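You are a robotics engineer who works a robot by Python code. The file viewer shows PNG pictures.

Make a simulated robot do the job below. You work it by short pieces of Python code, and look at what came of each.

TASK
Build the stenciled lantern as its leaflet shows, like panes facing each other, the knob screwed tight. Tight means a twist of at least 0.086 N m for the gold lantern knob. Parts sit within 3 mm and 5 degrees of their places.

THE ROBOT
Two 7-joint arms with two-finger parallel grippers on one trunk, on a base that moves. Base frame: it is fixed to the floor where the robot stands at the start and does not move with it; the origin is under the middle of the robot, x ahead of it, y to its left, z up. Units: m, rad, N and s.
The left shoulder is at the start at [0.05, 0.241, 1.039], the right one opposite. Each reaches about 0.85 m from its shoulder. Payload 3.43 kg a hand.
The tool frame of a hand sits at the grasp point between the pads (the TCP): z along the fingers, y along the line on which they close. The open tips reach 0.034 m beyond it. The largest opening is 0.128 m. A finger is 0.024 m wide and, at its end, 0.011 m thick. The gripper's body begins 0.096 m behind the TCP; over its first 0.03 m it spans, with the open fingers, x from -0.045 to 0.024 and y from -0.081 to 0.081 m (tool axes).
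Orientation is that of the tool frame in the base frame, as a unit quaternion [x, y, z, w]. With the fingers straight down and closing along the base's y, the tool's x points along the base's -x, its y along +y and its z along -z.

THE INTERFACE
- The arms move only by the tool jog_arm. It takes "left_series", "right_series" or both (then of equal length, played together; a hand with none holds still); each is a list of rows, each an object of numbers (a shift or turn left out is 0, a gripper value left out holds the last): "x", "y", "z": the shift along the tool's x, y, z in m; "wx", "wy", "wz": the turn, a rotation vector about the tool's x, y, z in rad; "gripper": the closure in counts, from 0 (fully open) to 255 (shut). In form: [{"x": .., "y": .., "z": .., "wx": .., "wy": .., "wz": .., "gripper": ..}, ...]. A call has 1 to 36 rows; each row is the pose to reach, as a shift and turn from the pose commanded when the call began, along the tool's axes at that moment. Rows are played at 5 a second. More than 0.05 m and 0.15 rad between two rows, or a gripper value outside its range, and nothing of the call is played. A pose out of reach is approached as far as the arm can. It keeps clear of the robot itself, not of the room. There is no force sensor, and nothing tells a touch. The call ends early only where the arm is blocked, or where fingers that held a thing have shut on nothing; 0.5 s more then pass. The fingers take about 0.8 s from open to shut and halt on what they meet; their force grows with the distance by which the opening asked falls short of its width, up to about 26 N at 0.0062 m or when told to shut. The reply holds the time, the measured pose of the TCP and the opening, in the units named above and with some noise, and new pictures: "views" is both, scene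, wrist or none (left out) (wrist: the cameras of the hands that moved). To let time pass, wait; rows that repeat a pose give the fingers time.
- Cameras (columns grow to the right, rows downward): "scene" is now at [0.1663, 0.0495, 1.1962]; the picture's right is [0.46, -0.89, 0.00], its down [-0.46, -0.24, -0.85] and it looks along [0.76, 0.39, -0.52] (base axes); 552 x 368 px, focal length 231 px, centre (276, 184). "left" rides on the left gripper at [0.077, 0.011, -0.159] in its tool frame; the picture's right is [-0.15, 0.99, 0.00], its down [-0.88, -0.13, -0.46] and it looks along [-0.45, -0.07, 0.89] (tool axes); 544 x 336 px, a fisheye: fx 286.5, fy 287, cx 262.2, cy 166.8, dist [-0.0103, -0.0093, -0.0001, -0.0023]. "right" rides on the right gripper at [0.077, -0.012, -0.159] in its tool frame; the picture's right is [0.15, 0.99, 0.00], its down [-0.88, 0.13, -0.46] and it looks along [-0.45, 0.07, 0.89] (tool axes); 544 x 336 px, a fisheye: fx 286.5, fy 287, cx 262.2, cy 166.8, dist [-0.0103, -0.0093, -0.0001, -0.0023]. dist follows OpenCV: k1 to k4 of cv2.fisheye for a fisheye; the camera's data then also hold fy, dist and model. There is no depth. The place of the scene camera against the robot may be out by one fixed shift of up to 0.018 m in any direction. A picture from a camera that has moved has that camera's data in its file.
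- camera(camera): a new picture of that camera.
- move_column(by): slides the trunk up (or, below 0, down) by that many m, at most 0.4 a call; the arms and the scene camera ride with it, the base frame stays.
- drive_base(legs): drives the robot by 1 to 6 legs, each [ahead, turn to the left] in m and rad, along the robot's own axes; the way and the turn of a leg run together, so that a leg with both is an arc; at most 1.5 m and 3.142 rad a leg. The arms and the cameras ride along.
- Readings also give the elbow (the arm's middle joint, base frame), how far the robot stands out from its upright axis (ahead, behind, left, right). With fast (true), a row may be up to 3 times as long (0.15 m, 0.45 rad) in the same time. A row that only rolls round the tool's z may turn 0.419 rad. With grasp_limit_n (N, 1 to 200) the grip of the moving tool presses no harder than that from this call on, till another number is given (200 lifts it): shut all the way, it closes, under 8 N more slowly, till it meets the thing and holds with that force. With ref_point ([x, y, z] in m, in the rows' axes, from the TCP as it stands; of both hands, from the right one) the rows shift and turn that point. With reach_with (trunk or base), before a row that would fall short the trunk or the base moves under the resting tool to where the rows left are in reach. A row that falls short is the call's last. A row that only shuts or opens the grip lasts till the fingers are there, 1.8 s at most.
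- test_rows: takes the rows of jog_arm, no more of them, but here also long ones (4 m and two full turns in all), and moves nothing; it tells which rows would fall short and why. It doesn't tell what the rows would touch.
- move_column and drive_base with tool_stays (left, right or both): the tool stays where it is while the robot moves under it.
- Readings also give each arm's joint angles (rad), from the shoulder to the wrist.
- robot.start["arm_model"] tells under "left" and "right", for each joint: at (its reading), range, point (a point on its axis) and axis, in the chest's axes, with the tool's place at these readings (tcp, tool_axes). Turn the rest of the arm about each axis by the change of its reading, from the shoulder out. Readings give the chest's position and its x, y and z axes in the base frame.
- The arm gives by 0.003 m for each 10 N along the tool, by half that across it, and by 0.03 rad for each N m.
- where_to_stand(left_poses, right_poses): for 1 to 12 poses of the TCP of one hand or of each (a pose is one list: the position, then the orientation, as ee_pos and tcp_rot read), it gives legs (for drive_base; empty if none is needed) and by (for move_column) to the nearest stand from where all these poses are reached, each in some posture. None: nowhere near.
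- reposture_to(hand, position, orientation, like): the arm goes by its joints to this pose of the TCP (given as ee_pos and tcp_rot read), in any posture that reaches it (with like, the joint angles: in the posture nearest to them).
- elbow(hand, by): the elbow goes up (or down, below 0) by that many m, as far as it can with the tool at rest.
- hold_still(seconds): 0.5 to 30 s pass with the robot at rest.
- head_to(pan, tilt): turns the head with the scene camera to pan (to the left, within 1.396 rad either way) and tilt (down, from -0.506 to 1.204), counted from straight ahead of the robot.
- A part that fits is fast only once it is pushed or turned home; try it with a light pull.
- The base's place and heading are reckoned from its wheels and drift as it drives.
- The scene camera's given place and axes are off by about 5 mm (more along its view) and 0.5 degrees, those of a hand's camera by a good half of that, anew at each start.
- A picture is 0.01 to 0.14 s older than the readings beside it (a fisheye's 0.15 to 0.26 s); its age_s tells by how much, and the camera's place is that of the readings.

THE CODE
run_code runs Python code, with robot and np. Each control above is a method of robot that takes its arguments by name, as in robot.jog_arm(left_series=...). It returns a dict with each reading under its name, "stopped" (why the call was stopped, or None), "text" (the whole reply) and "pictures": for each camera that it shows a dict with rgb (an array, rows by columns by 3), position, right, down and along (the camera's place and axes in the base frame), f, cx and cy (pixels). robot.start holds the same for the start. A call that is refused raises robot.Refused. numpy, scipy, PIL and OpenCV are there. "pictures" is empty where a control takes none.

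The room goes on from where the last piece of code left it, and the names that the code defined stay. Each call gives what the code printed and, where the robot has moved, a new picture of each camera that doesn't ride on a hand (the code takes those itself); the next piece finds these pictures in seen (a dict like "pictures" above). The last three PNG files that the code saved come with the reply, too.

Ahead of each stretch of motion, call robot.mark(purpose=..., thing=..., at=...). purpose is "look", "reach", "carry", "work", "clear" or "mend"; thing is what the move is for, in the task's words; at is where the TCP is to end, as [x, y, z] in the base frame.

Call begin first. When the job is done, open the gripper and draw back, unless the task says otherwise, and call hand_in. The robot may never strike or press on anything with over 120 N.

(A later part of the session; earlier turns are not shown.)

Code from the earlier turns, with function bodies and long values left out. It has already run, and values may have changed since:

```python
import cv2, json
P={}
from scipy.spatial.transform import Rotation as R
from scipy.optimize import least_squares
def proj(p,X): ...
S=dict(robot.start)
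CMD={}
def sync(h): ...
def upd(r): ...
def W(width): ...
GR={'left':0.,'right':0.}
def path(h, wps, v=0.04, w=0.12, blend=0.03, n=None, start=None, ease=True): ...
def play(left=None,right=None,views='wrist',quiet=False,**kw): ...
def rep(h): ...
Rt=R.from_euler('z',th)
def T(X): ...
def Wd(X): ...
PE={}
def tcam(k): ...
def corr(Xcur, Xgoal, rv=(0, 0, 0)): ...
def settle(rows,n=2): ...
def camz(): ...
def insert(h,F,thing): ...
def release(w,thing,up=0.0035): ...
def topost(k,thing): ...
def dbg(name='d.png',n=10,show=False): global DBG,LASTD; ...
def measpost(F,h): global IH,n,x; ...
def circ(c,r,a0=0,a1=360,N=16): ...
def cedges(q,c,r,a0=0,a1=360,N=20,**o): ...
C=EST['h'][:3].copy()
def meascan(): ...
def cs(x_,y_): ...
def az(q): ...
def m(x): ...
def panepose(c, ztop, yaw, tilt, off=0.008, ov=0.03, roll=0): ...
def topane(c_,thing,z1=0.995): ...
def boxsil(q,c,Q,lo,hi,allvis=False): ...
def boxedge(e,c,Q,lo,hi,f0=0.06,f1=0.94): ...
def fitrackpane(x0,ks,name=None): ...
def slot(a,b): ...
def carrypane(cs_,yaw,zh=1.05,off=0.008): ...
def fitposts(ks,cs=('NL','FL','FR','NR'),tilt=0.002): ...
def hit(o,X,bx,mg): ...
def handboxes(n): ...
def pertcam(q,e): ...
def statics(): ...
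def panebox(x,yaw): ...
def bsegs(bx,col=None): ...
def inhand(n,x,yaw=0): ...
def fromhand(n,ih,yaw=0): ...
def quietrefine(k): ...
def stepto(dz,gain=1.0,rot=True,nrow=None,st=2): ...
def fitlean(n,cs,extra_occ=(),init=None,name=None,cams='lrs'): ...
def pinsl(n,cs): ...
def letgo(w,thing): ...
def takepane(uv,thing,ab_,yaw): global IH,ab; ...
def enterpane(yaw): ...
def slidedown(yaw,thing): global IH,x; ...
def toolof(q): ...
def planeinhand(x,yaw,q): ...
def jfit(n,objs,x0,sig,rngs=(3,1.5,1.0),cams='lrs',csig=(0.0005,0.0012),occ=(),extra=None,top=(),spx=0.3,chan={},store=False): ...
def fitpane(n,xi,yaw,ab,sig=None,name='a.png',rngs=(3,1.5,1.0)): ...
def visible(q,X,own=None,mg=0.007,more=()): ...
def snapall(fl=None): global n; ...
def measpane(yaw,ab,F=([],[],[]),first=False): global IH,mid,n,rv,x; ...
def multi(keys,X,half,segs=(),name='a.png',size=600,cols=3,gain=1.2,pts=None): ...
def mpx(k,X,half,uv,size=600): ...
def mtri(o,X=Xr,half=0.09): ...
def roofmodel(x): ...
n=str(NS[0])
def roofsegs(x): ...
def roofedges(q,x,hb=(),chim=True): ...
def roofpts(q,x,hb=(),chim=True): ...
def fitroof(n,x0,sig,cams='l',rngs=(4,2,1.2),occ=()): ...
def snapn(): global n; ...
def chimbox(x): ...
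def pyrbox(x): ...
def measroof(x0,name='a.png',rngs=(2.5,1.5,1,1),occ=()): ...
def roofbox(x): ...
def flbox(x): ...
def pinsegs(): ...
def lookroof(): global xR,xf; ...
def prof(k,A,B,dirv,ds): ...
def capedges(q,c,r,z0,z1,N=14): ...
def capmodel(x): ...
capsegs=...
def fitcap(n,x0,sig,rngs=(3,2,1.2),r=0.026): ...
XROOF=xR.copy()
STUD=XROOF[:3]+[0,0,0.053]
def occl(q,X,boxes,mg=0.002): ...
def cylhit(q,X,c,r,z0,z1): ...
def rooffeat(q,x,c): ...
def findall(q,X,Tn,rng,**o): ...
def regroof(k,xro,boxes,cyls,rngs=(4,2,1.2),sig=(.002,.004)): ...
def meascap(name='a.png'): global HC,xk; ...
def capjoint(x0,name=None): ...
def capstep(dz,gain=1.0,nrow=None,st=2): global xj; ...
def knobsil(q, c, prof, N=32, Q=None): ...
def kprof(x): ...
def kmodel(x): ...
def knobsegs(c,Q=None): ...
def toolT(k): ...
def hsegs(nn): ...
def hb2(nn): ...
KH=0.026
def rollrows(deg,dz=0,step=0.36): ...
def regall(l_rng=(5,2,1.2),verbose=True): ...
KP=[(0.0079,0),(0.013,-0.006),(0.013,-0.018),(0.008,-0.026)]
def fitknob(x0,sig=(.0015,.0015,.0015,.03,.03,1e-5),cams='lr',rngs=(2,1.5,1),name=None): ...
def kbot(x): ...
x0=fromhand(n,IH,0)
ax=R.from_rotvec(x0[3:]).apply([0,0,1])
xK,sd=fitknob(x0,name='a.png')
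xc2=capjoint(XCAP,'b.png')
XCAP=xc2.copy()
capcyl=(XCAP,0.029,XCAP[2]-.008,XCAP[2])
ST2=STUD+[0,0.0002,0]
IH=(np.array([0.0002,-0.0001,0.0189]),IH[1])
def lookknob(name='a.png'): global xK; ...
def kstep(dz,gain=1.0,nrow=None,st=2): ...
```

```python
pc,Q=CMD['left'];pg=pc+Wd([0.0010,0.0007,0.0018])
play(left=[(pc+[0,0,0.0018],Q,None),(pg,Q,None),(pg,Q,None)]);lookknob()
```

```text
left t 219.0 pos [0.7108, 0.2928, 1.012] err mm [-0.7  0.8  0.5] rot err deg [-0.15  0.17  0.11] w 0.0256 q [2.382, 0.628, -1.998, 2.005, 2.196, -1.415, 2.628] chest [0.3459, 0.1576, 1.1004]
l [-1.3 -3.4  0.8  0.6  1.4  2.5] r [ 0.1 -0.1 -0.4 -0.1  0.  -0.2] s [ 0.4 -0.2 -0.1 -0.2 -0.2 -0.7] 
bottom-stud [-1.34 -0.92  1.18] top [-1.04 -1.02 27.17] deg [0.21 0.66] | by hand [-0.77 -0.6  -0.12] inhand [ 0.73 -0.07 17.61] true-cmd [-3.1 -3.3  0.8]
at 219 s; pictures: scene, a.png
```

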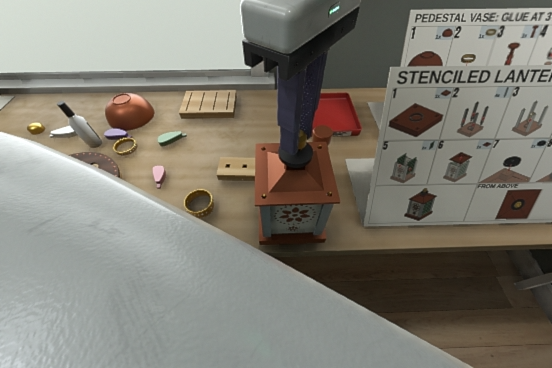

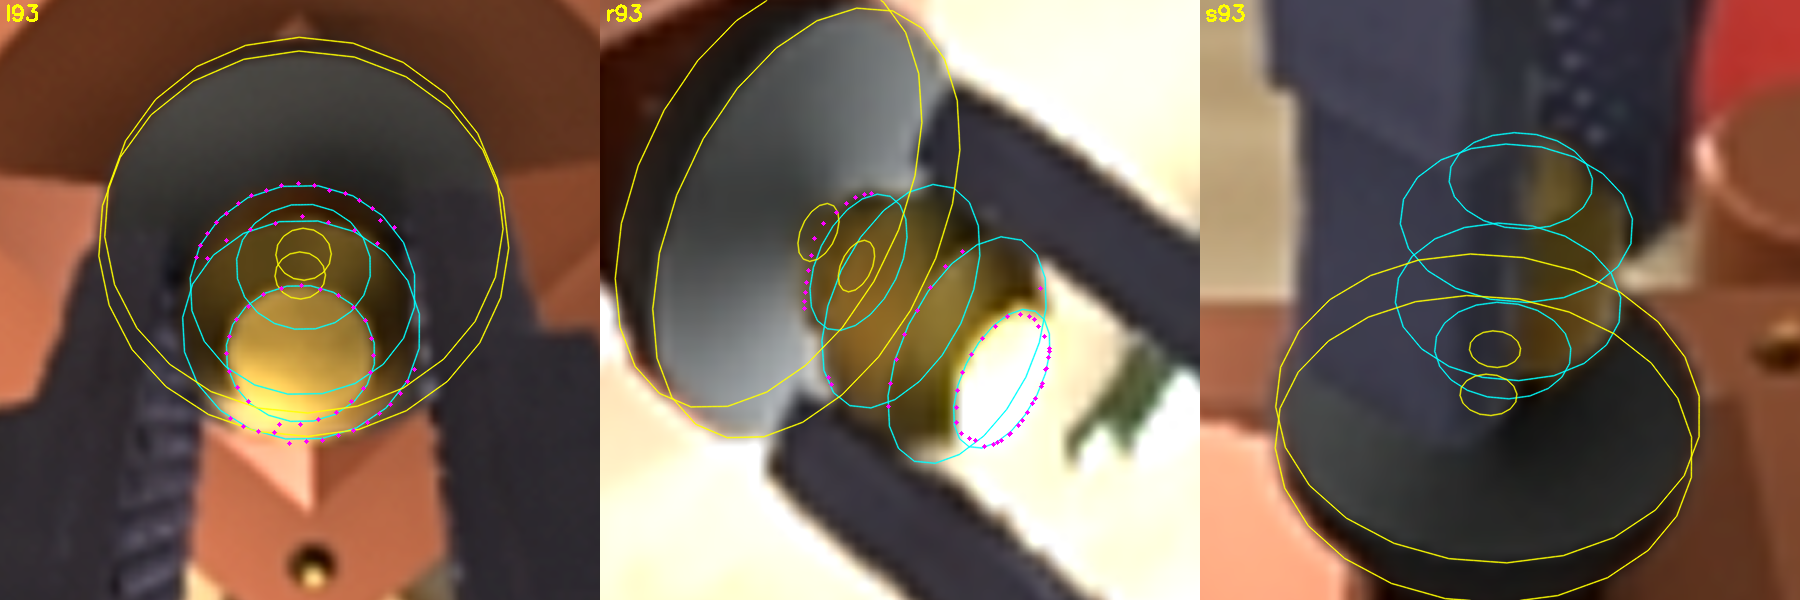

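```python
def roofpose(nn,cams='rs',x0=None):
    # roof pose against the base alone (posts may lean)
    x0=np.array(XROOF if x0 is None else x0);qs={c:tcam(c+nn) for c in cams};F={};hb=hb2(nn) 
    for c,q in qs.items():
        X,Tn,Wt=rooffeat(q,x0,c);ok=occl(q,X,hb,0.004)&cylhit(q,X,*capcyl);Q0=R.from_rotvec(x0[3:])
        F[c]=(Q0.inv().apply(X[ok]-x0[:3]),Q0.inv().apply(Tn[ok]),Wt[ok])
    x=x0.copy();sig=np.array([.003,.003,.0003,.002,.002,.05]);XX=lambda x,c:x[:3]+R.from_rotvec(x[3:]).apply(F[c][0])
    for rng in(4,2.5,1.5,1):
        M={c:findall(q,XX(x,c),R.from_rotvec(x[3:]).apply(F[c][1]),rng) for c,q in qs.items()}
        x=least_squares(lambda x:np.concatenate([((proj(q,XX(x,c)[M[c][0]])-M[c][1])*M[c][2]).sum(1)/F[c][2][M[c][0]] for c,q in qs.items()]+[(x-x0)/sig]),x,x_scale=sig,loss='soft_l1').x
    return x
def gray(k): return cv2.GaussianBlur(P[k]['rgb'].astype(np.float32).mean(2),(0,0),0.8)
def track(k0,k1,pts,win=15):
    a=gray(k0);b=gray(k1);b=b*np.median(a/np.maximum(b,1));p0=np.float32(pts).reshape(-1,1,2)-0.5
    p1,st,er=cv2.calcOpticalFlowPyrLK(np.clip(a,0,255).astype(np.uint8),np.clip(b,0,255).astype(np.uint8),p0,None,winSize=(win,win),maxLevel=1,criteria=(3,50,1e-3));return (p1-p0).reshape(-1,2)
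cor=[XROOF[:3]+[a*.055,b*.055,0] for a,b in((-1,1),(-1,-1),(1,-1))];bs=[C+[-.066,.066,-.01],C+[-.066,-.066,-.01],np.array([0.885,-0.175,0.80])]
for c in 'sr':
    for k in('91','92','93'):
        q=tcam(c+'90');print(c,k,'roof',track(c+'90',c+k,proj(q,np.array(cor))).round(2).tolist(),'base',track(c+'90',c+k,proj(q,np.array(bs))).round(2).tolist())
u=proj(tcam('l90'),fromhand('90',IH,0)[:3])
for k in('91','92','93'): print('knob in hand px',track('l90','l'+k,u,31).round(2))
```

```text
s 91 roof [[0.009999999776482582, 0.009999999776482582], [0.009999999776482582, -0.0], [-0.019999999552965164, -0.029999999329447746]] base [[0.009999999776482582, 0.009999999776482582], [0.07000000029802322, -0.019999999552965164], [0.12999999523162842, 0.05999999865889549]]
s 92 roof [[0.30000001192092896, -0.3799999952316284], [0.20000000298023224, -0.17000000178813934], [0.05000000074505806, -0.1599999964237213]] base [[0.029999999329447746, -0.029999999329447746], [0.07999999821186066, -0.10999999940395355], [0.4399999976158142, -0.14000000059604645]]
s 93 roof [[-0.009999999776482582, 0.07999999821186066], [0.03999999910593033, 0.05999999865889549], [-0.05000000074505806, -0.05999999865889549]] base [[-0.03999999910593033, -0.0], [0.05999999865889549, -0.019999999552965164], [0.28999999165534973, 0.18000000715255737]]
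r 91 roof [[0.05999999865889549, 0.05000000074505806], [0.07000000029802322, -0.009999999776482582], [0.03999999910593033, 0.18000000715255737]] base [[0.07000000029802322, 0.07999999821186066], [0.07999999821186066, 0.019999999552965164], [-0.009999999776482582, 0.03999999910593033]]
r 92 roof [[-0.1599999964237213, 0.2199999988079071], [-0.07999999821186066, 0.12999999523162842], [-0.25, 0.20999999344348907]] base [[-0.05999999865889549, 0.15000000596046448], [0.05000000074505806, 0.0], [-0.05000000074505806, 0.019999999552965164]]
r 93 roof [[-0.009999999776482582, -0.07000000029802322], [-0.09000000357627869, -0.09000000357627869], [-0.029999999329447746, -0.05999999865889549]] base [[0.09000000357627869, 0.05999999865889549], [0.15000000596046448, 0.009999999776482582], [0.009999999776482582, 0.05000000074505806]]
knob in hand px [[-0.44  0.62]]
knob in hand px [[-0.22  0.45]]
knob in hand px [[-0.26  0.63]]
at 219 s; pictures: none, as the robot has not moved
```

```python
pc,Q=CMD['left'];pg=pc+Wd([0.0009,0.0008,0.0])
play(left=[(pg,Q,None)]*3);lookknob()
```

```text
left t 219.8 pos [0.711, 0.2926, 1.0122] err mm [-0.9 -0.5  0.7] rot err deg [-0.16  0.01  0.11] w 0.0256 q [2.382, 0.628, -2.0, 2.004, 2.192, -1.415, 2.627] chest [0.3458, 0.1575, 1.1005]
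l [-0.  -2.4  0.9  0.5  0.9  2.3] r [-0.1 -0.1 -0.1  0.4 -0.1 -0. ] s [-0.  -0.  -0.  -0.2  0.1 -0.1] 
bottom-stud [ 0.73  0.32 -0.18] top [ 1.01  0.04 25.82] deg [0.6  0.61] | by hand [ 1.12  0.32 -0.69] inhand [ 0.45 -0.14 18.39] true-cmd [-2.2 -3.2  0.3]
at 220 s; pictures: scene, a.png
```

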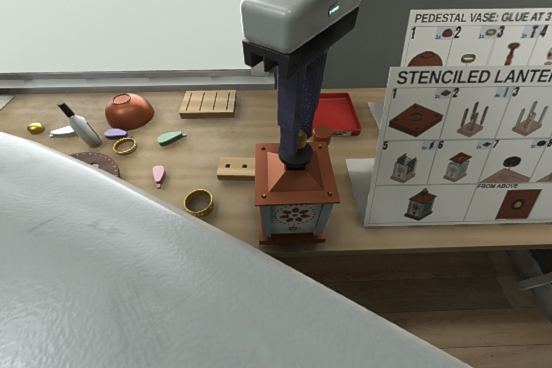

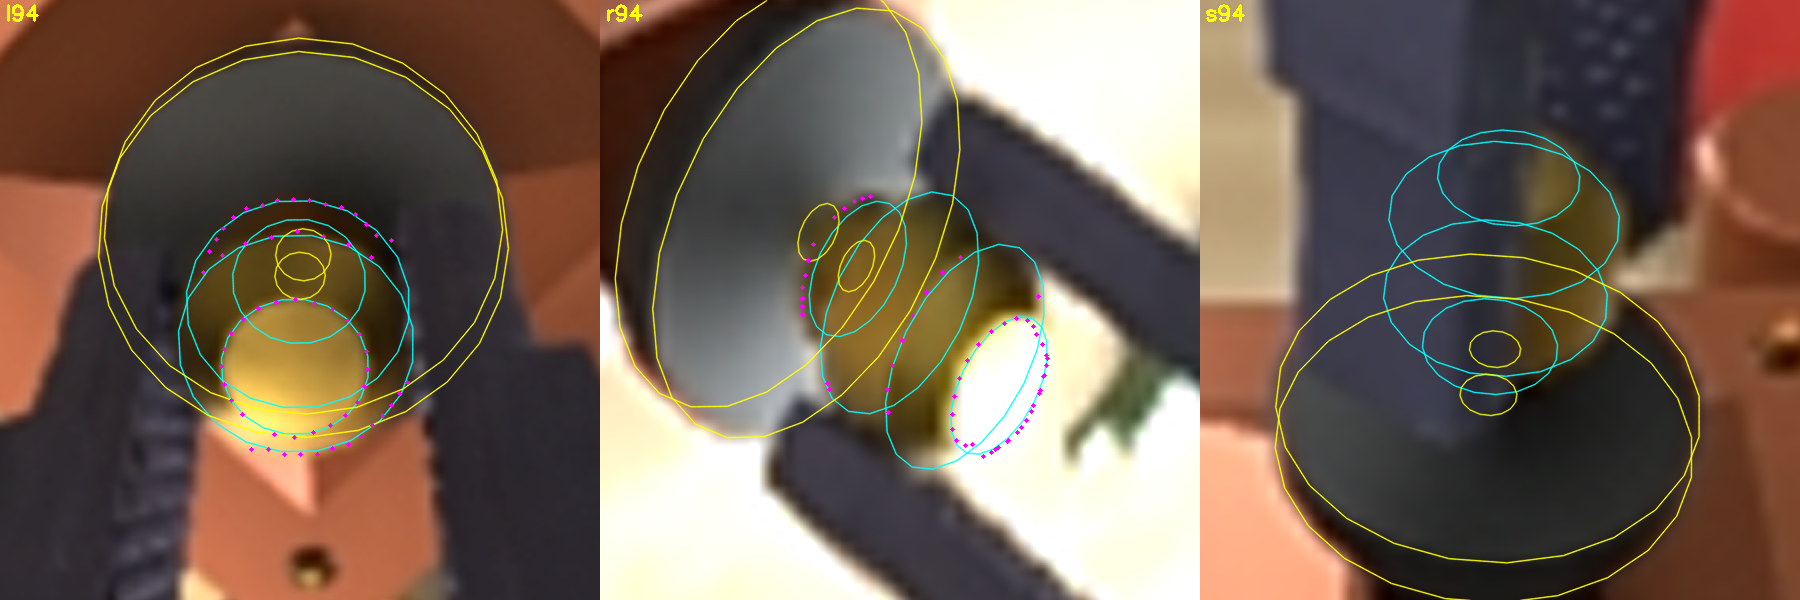

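```python
pc,Q=CMD['left'];pg=pc+Wd([-0.0003,0.0001,-0.0022])
play(left=[((pc+pg)/2,Q,None)]+[(pg,Q,None)]*3);lookknob()
def sway(k0='90'):
    for c in 'sr':
        q=tcam(c+k0);print(c,'roof',track(c+k0,c+n,proj(q,np.array(cor))).astype(float).round(2).tolist(),'base',track(c+k0,c+n,proj(q,np.array(bs))).astype(float).round(2).tolist())
sway()
```

```text
left t 220.7 pos [0.7131, 0.2931, 1.009] err mm [ 1.5  0.  -0.3] rot err deg [-0.15  0.17  0.11] w 0.0256 q [2.375, 0.63, -2.004, 2.007, 2.185, -1.408, 2.627] chest [0.3458, 0.1575, 1.1005]
l [-1.6 -2.1 -0.1  0.4  1.5  3.7] r [-1.4 -0.  -0.   0.3  0.5  0.7] s [-1.5  0.2  0.1  0.6  0.6 -0.1] 
bottom-stud [-0.26  0.89 -3.86] top [ 0.43  0.21 22.12] deg [1.51 1.51] | by hand [ 0.39  0.39 -4.17] inhand [ 0.39 -0.14 18.61] true-cmd [-2.5 -3.2 -1. ]
s roof [[0.11, -0.97], [0.01, -0.9], [0.07, -0.51]] base [[0.0, 0.04], [-0.08, 0.05], [0.11, -0.6]]
r roof [[0.07, 0.99], [-0.16, 1.16], [-0.01, 0.84]] base [[0.04, 0.11], [0.15, 0.04], [-0.03, 0.04]]
at 221 s; pictures: scene, a.png
```

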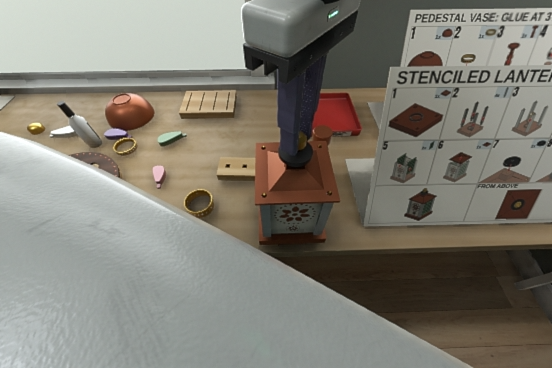

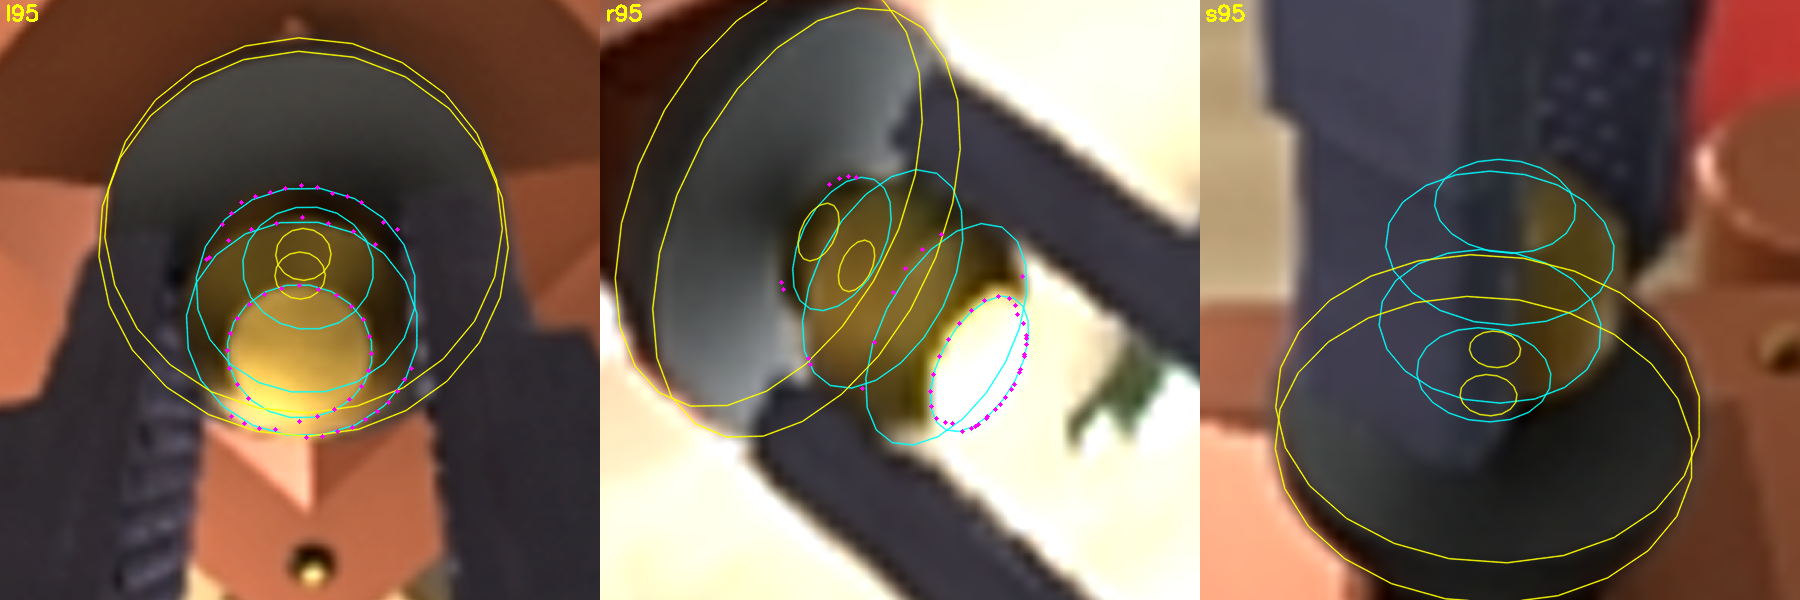

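```python
KH=0.0268;KP=[(0.0079,0),(0.013,-0.006),(0.013,-0.018),(0.0082,-KH)]
TURN=[0.0]
def screw(deg,d=(0,0,0),step=0.3,st=1,pre=(),post=(),**kw):
    # clockwise seen from above is +wz; d is a shift in table axes spread over the turn
    pc,Q=CMD['left'];dt=Q.inv().apply(Wd(np.array(d,float)));a=np.radians(deg);N=int(np.ceil(abs(a)/step))+1;v=np.ones(N);v[0]=v[-1]=0.5;f=np.r_[np.cumsum(v)/v.sum(),[1]*st]
    rows=[dict(r_) for r_ in pre]+[dict(x=float(dt[0]*k),y=float(dt[1]*k),z=float(dt[2]*k),wz=float(a*k)) for k in f];rows+=[dict(rows[-1],**r_) for r_ in post]
    r=upd(robot.jog_arm(left_series=rows,**kw));CMD['left']=(pc+Wd(np.array(d,float)),Q*R.from_rotvec([0,0,a]))
    for r_ in rows:
        if 'gripper' in r_: GR['left']=r_['gripper']
    if r['stopped']: print('STOPPED',r['stopped'],r['text']);sync('left')
    rep('left');return r
pc,Q=CMD['left'];robot.mark(purpose='work',thing='gold lantern knob',at=(pc+Wd([-0.0016,0,-0.003])).tolist())
screw(35,(-0.0016,0.0,-0.002),step=0.14,st=2);TURN[0]+=35;lookknob();sway()
```

```text
left t 222.4 pos [0.7102, 0.2932, 1.0083] err mm [-0.   0.9  1. ] rot err deg [-0.2   0.16  0.01] w 0.0256 q [2.29, 0.66, -1.902, 2.012, 2.133, -1.471, 2.059] chest [0.3457, 0.1574, 1.1008]
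l [-0.6 -3.5 -0.8 -2.   0.1 12.7] r [ 1.  -1.1  0.1 -3.1 -3.3  1. ] s [ 1.2 -2.7 -0.2 -2.8 -0.3  7.1] 
bottom-stud [ 0.81 -0.18 -4.57] top [ 0.51  0.25 22.22] deg [-0.93 -0.65] | by hand [ 0.67  0.33 -5.07] inhand [ 0.42 -0.16 18.41] true-cmd [-0.6 -3.2  0.9]
s roof [[-1.42, -0.22], [-1.34, 0.33], [-0.25, 0.22]] base [[-0.0, 0.09], [-0.12, 0.03], [0.45, 3.98]]
r roof [[1.02, -0.05], [1.26, -0.79], [0.56, -0.32]] base [[0.14, 0.18], [0.21, 0.13], [0.0, 0.05]]
at 222 s; pictures: scene, a.png
```

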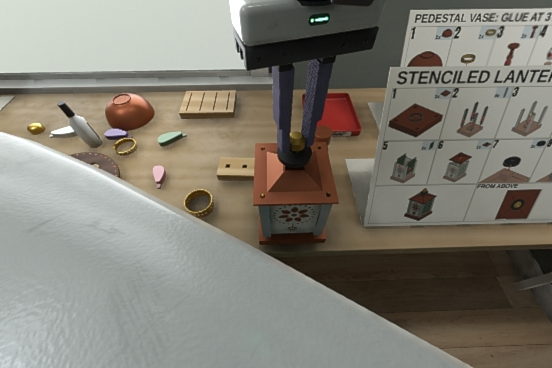

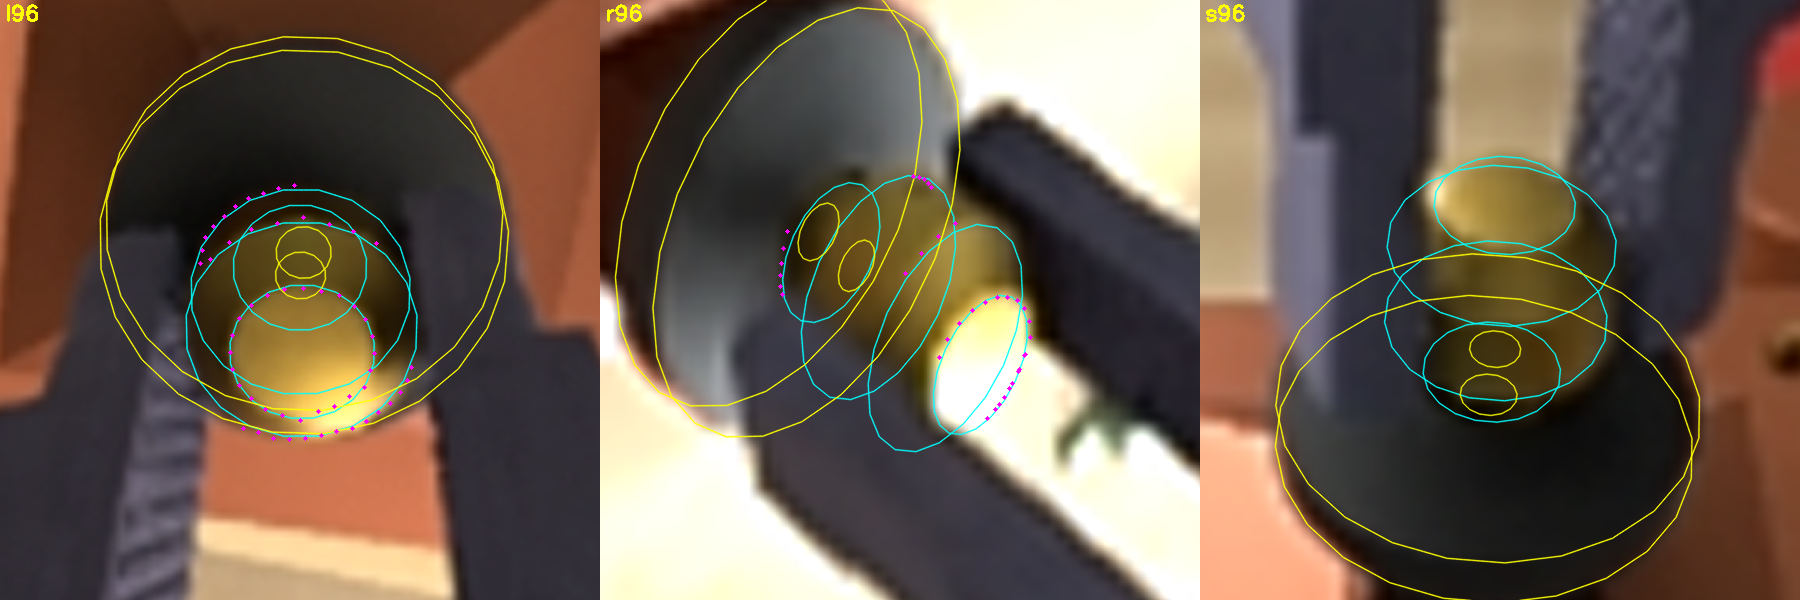

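```python
XROOF0=XROOF.copy();STUD0=STUD.copy();XCAP0=XCAP.copy()
def fixcams(nn,ref='90'):
    for c in 'rs':
        for a in('position','right','down','along'): P[c+nn][a]=P[c+ref][a]
        PE[c+nn]=PE[c+ref].copy()
        q0,q1=tcam(c+ref),tcam(c+nn);assert np.allclose(q0['position'],q1['position'],atol=1e-4),(q0['position'],q1['position'])
def basepose(nn,x0=np.zeros(3)):
    qs={c:tcam(c+nn) for c in 'rs'};F={}
    for c in qs:
        A=[[-.066,v,z] for v in np.linspace(-.06,.06,14) for z in(0,-.022)];Tn=[[0,1,0]]*len(A)
        if c=='r': A+=[[v,-.066,z] for v in np.linspace(-.06,.06,14) for z in(0,-.022)]
        else: A+=[[v,sg*.066,0] for v in np.linspace(-.062,-.045,4) for sg in(-1,1)]
        Tn+=[[1,0,0]]*(len(A)-len(Tn));F[c]=(np.array(A),np.array(Tn,float))
    x=np.array(x0,float);XX=lambda x,c:C+[x[0],x[1],0]+R.from_euler('z',x[2]).apply(F[c][0])
    for rng in(3,2,1):
        M={c:findall(q,XX(x,c),R.from_euler('z',x[2]).apply(F[c][1]),rng) for c,q in qs.items()}
        x=least_squares(lambda x:np.concatenate([((proj(q,XX(x,c)[M[c][0]])-M[c][1])*M[c][2]).sum(1)/0.3 for c,q in qs.items()]),x,x_scale=[1e-3,1e-3,1e-2],loss='soft_l1').x
    return x
RP0=roofpose('90',x0=XROOF0);BP0=basepose('90');LOG=[]
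def state(new=True,name='a.png',held=True):
    global XROOF,STUD,ST2,XCAP,capcyl,xK,SW,BP
    if new: snapn()
    fixcams(n);xr_=roofpose(n,x0=np.r_[XROOF[:2],XROOF0[2:5],XROOF[5]]);SW=xr_-RP0;BP=basepose(n)-BP0
    XROOF=XROOF0+SW;STUD=STUD0+SW[:3];ST2=STUD+[0,.0002,0];XCAP=XCAP0+SW[:3];capcyl=(XCAP,0.029,XCAP[2]-.008,XCAP[2])
    _,e=regroof('l'+n,XROOF,handboxes(n)[:4],[capcyl],rngs=(5,2,1.2),sig=(.002,.003))
    x0=fromhand(n,IH,0);x0[3:]=0;xs=np.r_[ST2[:2],x0[2] if held else xK[2],0,0,0]
    xK,sd=fitknob(xs,sig=(.0006,.0006,.002,.004,.004,1e-5),cams='lrs',name=name)
    p,Q=toolT('l'+n);ec=(p-T(CMD['left'][0]))*1e3;er=np.degrees((Q*(Rt.inv()*CMD['left'][1]).inv()).as_rotvec())
    print(n,'turn',TURN[0],'| roof mm',(SW[:3]*1e3).round(1),'twist',np.degrees(SW[5]).round(2),'| base',(BP[:2]*1e3).round(1),np.degrees(BP[2]).round(2),'\n  knob top',((xK[:3]-ST2)*1e3).round(2),'by hand',((x0[:3]-ST2)*1e3).round(2),'true-cmd',ec.round(1),er.round(2),'ee z',S['left_ee_pos'][2],'slip px',track('l95','l'+n,u,31).astype(float).round(2).tolist(),'allow',S["left joints allow a turn about the tool's z of"])
    LOG.append((TURN[0],(xK[2]-ST2[2])*1e3,(x0[2]-ST2[2])*1e3,S['left_ee_pos'][2],np.degrees(SW[5])))
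state(False)
```

```text
96 turn 35.0 | roof mm [ 0.1  1.6 -0. ] twist -0.74 | base [0.1 0.1] 0.03 
  knob top [ 0.47  0.13 22.25] by hand [ 0.66  0.3  21.8 ] true-cmd [-0.6 -1.7  0.9] [-0.03  0.1   0.03] ee z 1.0083 slip px [[5.03, 3.1]] allow [5.236, -1.396]
at 222 s; pictures: a.png
```

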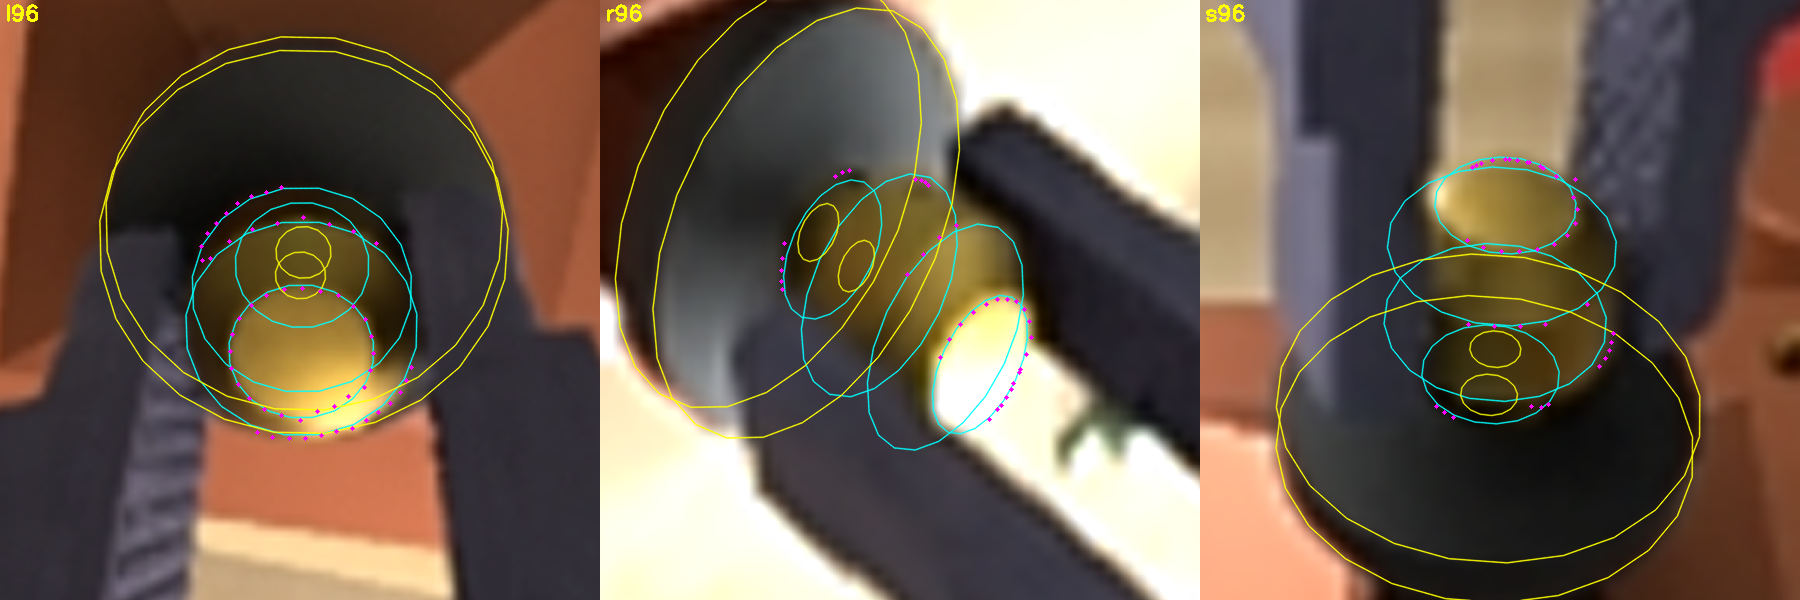

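```python
try: screw(90,(-0.0002,-0.0014,-0.0006),step=0.27,st=2)
except robot.Refused as e:
    print('refused',e);screw(90,(-0.0002,-0.0014,-0.0006),step=0.145,st=2)
TURN[0]+=90;state()
```

```text
left t 224.4 pos [0.7112, 0.2907, 1.0084] err mm [ 0.5 -0.3  1.7] rot err deg [-0.04 -0.11 -0.2 ] w 0.0256 q [2.101, 0.684, -1.684, 2.011, 2.037, -1.6, 0.569] chest [0.3471, 0.1578, 1.0998]
97 turn 125.0 | roof mm [-0.   1.5 -0.1] twist -0.73 | base [-0.   0.1] 0.09 
  knob top [ 0.33 -0.04 22.83] by hand [ 0.52 -0.61 21.47] true-cmd [-0.7 -1.6  1.1] [-0.   -0.01  0.03] ee z 1.0084 slip px [[-5.1, 62.24]] allow [3.665, -2.967]
at 224 s; pictures: scene, a.png
```

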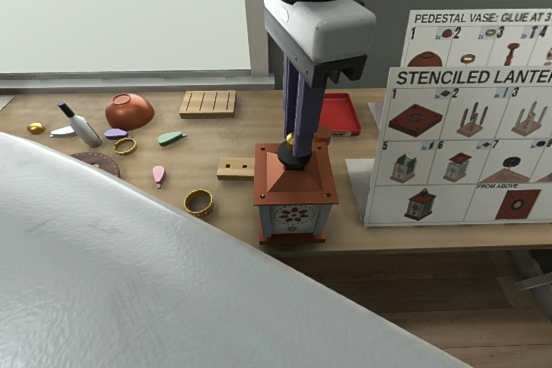

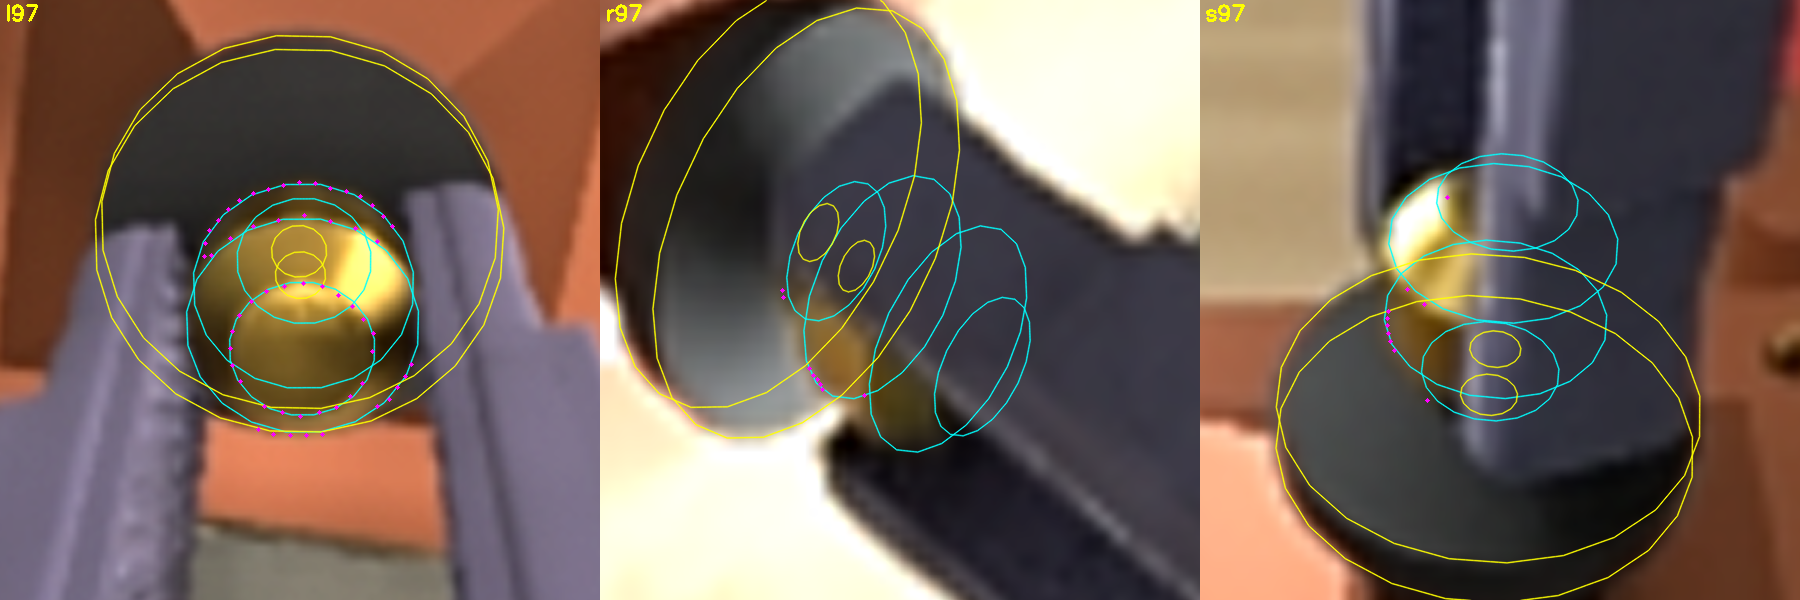

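```python
print(robot.test_rows(left_series=rollrows(192,0.0007,0.3))['text'])
screw(192,(-0.0003,-0.0008,-0.0007),step=0.3,st=2);TURN[0]+=192;state()
```

```text
every row is in reach
left t 227.5 pos [0.7107, 0.2908, 1.0079] err mm [-0.2  0.7  1.9] rot err deg [-0.1   0.05 -0.05] w 0.0256 q [1.822, 0.672, -1.363, 2.011, 1.915, -1.808, -2.691] chest [0.3462, 0.1582, 1.099]
98 turn 317.0 | roof mm [ 0.4 -1.9 -0.2] twist -0.67 | base [-0.1 -0.2] 0.05 
  knob top [ 0.37  1.07 20.68] by hand [ 0.08  5.36 20.54] true-cmd [-0.6  2.   0.8] [0.13 0.1  0.02] ee z 1.0079 slip px [[2.66, -2.5]] allow [0.349, -6.283]
at 228 s; pictures: scene, a.png
```

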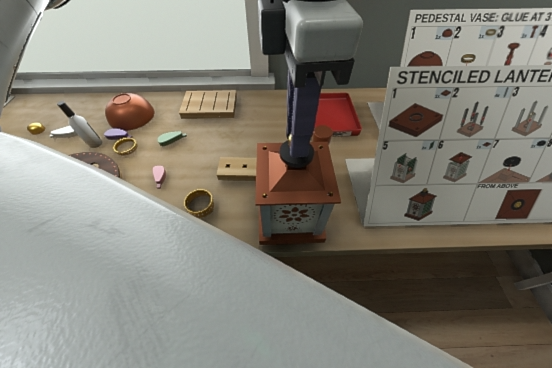

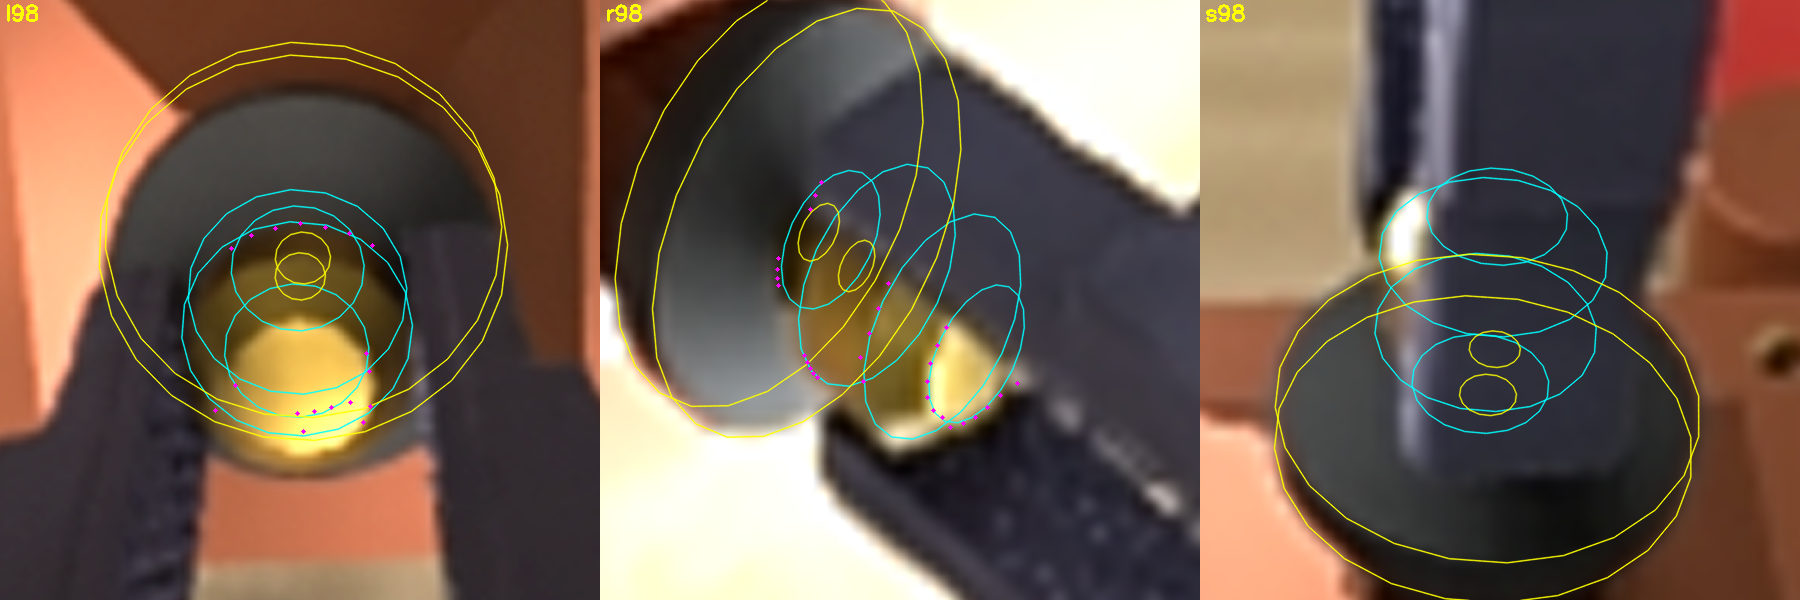

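```python
def state(new=True,name='a.png',held=True):
    global XROOF,STUD,ST2,XCAP,capcyl,xK,SW,BP,EC,XH
    if new: snapn()
    fixcams(n);xr_=roofpose(n,x0=np.r_[XROOF[:2],XROOF0[2:5],XROOF[5]]);SW=xr_-RP0;BP=basepose(n)-BP0
    XROOF=XROOF0+SW;STUD=STUD0+SW[:3];ST2=STUD+[0,.0002,0];XCAP=XCAP0+SW[:3];capcyl=(XCAP,0.029,XCAP[2]-.008,XCAP[2])
    PE['l'+n]=np.zeros(6);x0=fromhand(n,IH,0);zraw=x0[2]
    if held: PE['l'+n][:3]=Wd(np.r_[ST2[:2]-x0[:2],0])
    pts,e=regroof('l'+n,XROOF,handboxes(n)[:4],[capcyl],rngs=(3,2,1.2) if held else (7,4,2,1.2),sig=(.002,.003))
    x0=fromhand(n,IH,0);x0[3:]=0;XH=x0[:3].copy();xs=np.r_[x0[:3],0,0,0] if held else np.r_[ST2[:2],xK[2],0,0,0]
    xK,sd=fitknob(xs,sig=(.0006,.0006,.001,.004,.004,1e-5),cams='lrs',name=name)
    p,Q=toolT('l'+n);EC=ec=(p-T(CMD['left'][0]))*1e3;er=np.degrees((Q*(Rt.inv()*CMD['left'][1]).inv()).as_rotvec())
    print(n,'turn',TURN[0],'| roof mm',(SW[:3]*1e3).round(1),'twist',np.degrees(SW[5]).round(2),'| base',(BP[:2]*1e3).round(1),np.degrees(BP[2]).round(2),'\n  knob top',((xK[:3]-ST2)*1e3).round(2),'by hand',((x0[:3]-ST2)*1e3).round(2),'raw',round((zraw-STUD0[2])*1e3,2),'true-cmd',ec.round(1),er.round(2),'ee z',S['left_ee_pos'][2],'px',proj(tcam('l'+n),xK[:3])[0].round(2),'allow',S["left joints allow a turn about the tool's z of"])
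    LOG.append((TURN[0],(xK[2]-ST2[2])*1e3,(x0[2]-ST2[2])*1e3,S['left_ee_pos'][2],np.degrees(SW[5])))
nn=n
for n in('95','96','97','98'): state(False)
multi(['l'+n,'r'+n,'s'+n],np.r_[C[:2],0.88],0.12,[],name='b.png',gain=1.3)
```

```text
95 turn 317.0 | roof mm [ 1.8 -0.3  0. ] twist 0.0 | base [-0.2  0. ] 0.11 
  knob top [ 0.2   0.09 22.43] by hand [ 0.39  0.32 21.79] raw 22.0 true-cmd [ 1.2 -1.3  2.2] [ -0.06   0.26 -42.97] ee z 1.0079 px [261.61 148.84] allow [0.349, -6.283]
96 turn 317.0 | roof mm [ 0.1  1.6 -0. ] twist -0.75 | base [0.1 0.1] 0.03 
  knob top [ 0.4   0.02 22.32] by hand [ 0.65  0.19 21.75] raw 22.61 true-cmd [-0.1  0.4  2.2] [ -0.04   0.1  -78.06] ee z 1.0079 px [261.48 148.83] allow [0.349, -6.283]
97 turn 317.0 | roof mm [-0.   1.5 -0.1] twist -0.73 | base [-0.   0.1] 0.09 
  knob top [ 0.34 -0.05 22.87] by hand [ 0.53 -0.63 21.47] raw 21.44 true-cmd [-0.4 -0.9  1.8] [   0.      0.02 -167.97] ee z 1.0079 px [261.51 148.87] allow [0.349, -6.283]
98 turn 317.0 | roof mm [ 0.4 -1.9 -0.2] twist -0.67 | base [-0.1 -0.2] 0.05 
  knob top [-0.04 -0.4  21.93] by hand [-0.03 -0.02 20.85] raw 20.24 true-cmd [-0.7 -3.4  1.1] [0.13 0.12 0.15] ee z 1.0079 px [261.65 148.99] allow [0.349, -6.283]
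at 228 s; pictures: a.png, b.png
```

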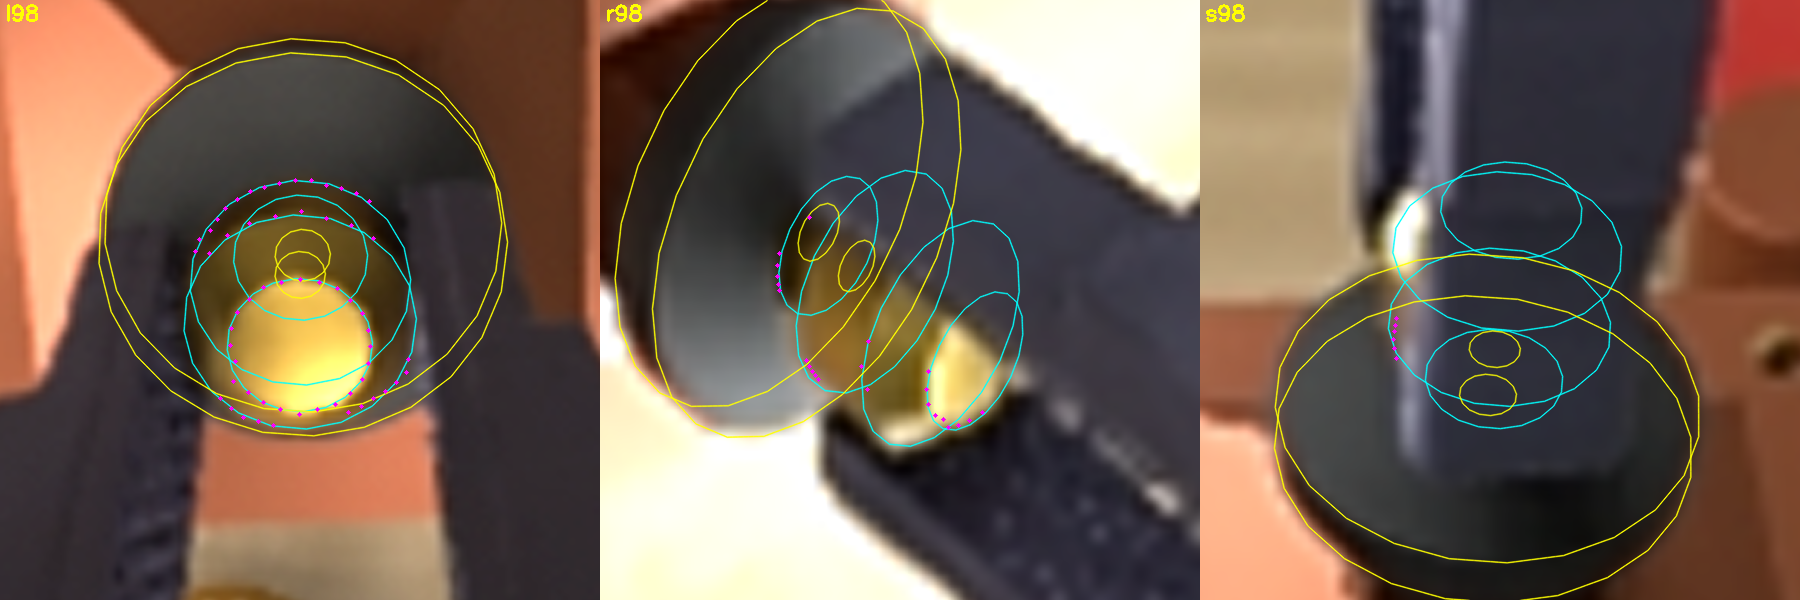

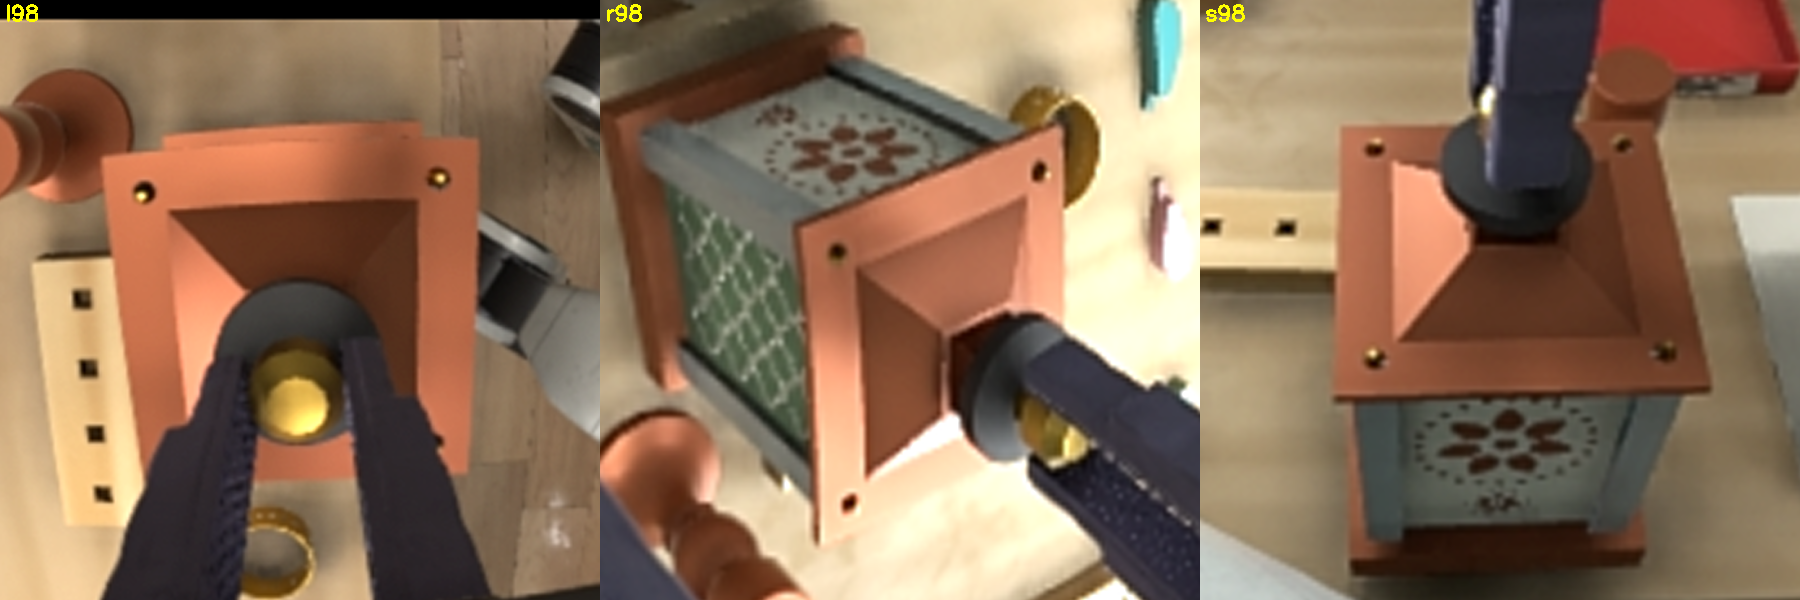

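```python
def rewind(deg,d0=(0,0,0),d=(0,0,0)):
    pc,Q=CMD['left'];pg=pc+Wd(np.array(d0,float));play(left=[(pg,Q,None),(pg,Q,W(0.037))],quiet=True)
    screw(-deg,d,step=0.39,st=2)
rewind(322,(-0.0004,0.0012,0.0012));state(held=False)
```

```text
left t 232.1 pos [0.7094, 0.2921, 1.0065] err mm [-0.5  1.1 -0.7] rot err deg [0.09 0.24 0.06] w 0.0374 q [2.484, 0.576, -2.133, 2.016, 2.264, -1.321, 2.658] chest [0.3463, 0.1572, 1.0993]
99 turn 317.0 | roof mm [-0.2 -0.7 -0.2] twist -0.51 | base [0. 0.] 0.1 
  knob top [ 0.25 -0.04 21.86] by hand [-0.32  0.81 20.63] raw 19.44 true-cmd [-1.  -2.5 -0.3] [ 0.28  0.31 -0.35] ee z 1.0065 px [260.21 149.24] allow [5.934, -0.698]
at 232 s; pictures: scene, a.png
```

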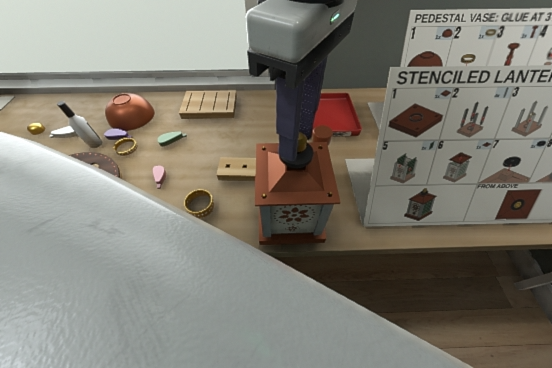

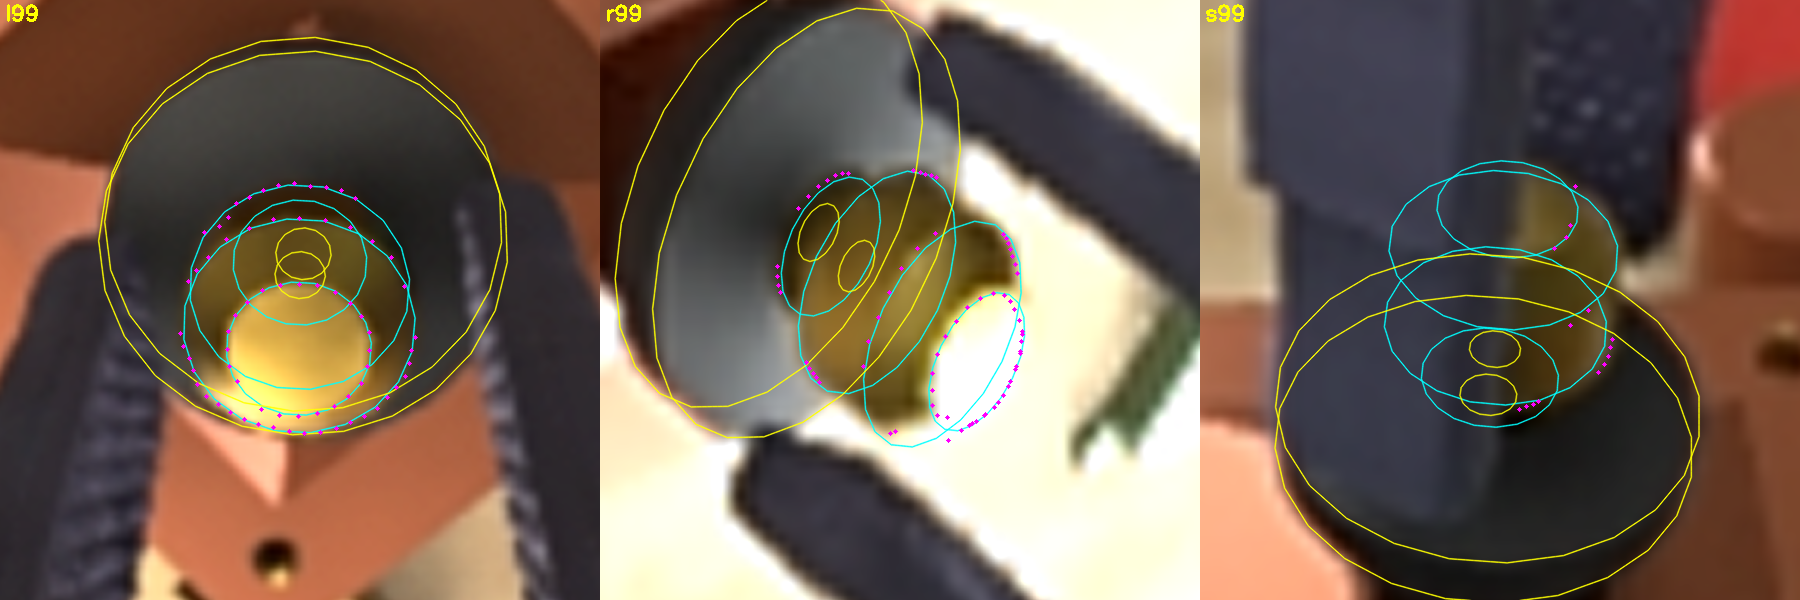

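```python
def regrip(d=(0,0,0),**kw):
    global IH
    IH=(np.r_[IH[0][:2],inhand(n,xK,0)[0][2]],IH[1])
    pc,Q=CMD['left'];pg=pc+Wd(np.array(d,float));play(left=([(pg,Q,None)] if np.any(d) else [])+[(pg,Q,255)],quiet=True,**kw)
regrip(grasp_limit_n=12)
screw(200,(0.0003,0.0002,-0.0022),step=0.33,st=2);TURN[0]+=200;state()
```

```text
left t 236.4 pos [0.7095, 0.2904, 1.0066] err mm [-0.6 -0.9  1.6] rot err deg [-0.25 -0.03 -0.02] w 0.0259 q [2.039, 0.693, -1.611, 2.019, 2.009, -1.642, -0.628] chest [0.3453, 0.1566, 1.099]
100 turn 517.0 | roof mm [0.5 1.8 0. ] twist -0.98 | base [0.2 0.1] 0.08 
  knob top [ 0.13 -0.26 21.31] by hand [-0.11 -0.49 21.08] raw 21.07 true-cmd [-0.6 -1.8  1.3] [-0.25  0.15  0.65] ee z 1.0066 px [261.54 149.29] allow [2.443, -4.189]
at 236 s; pictures: scene, a.png
```

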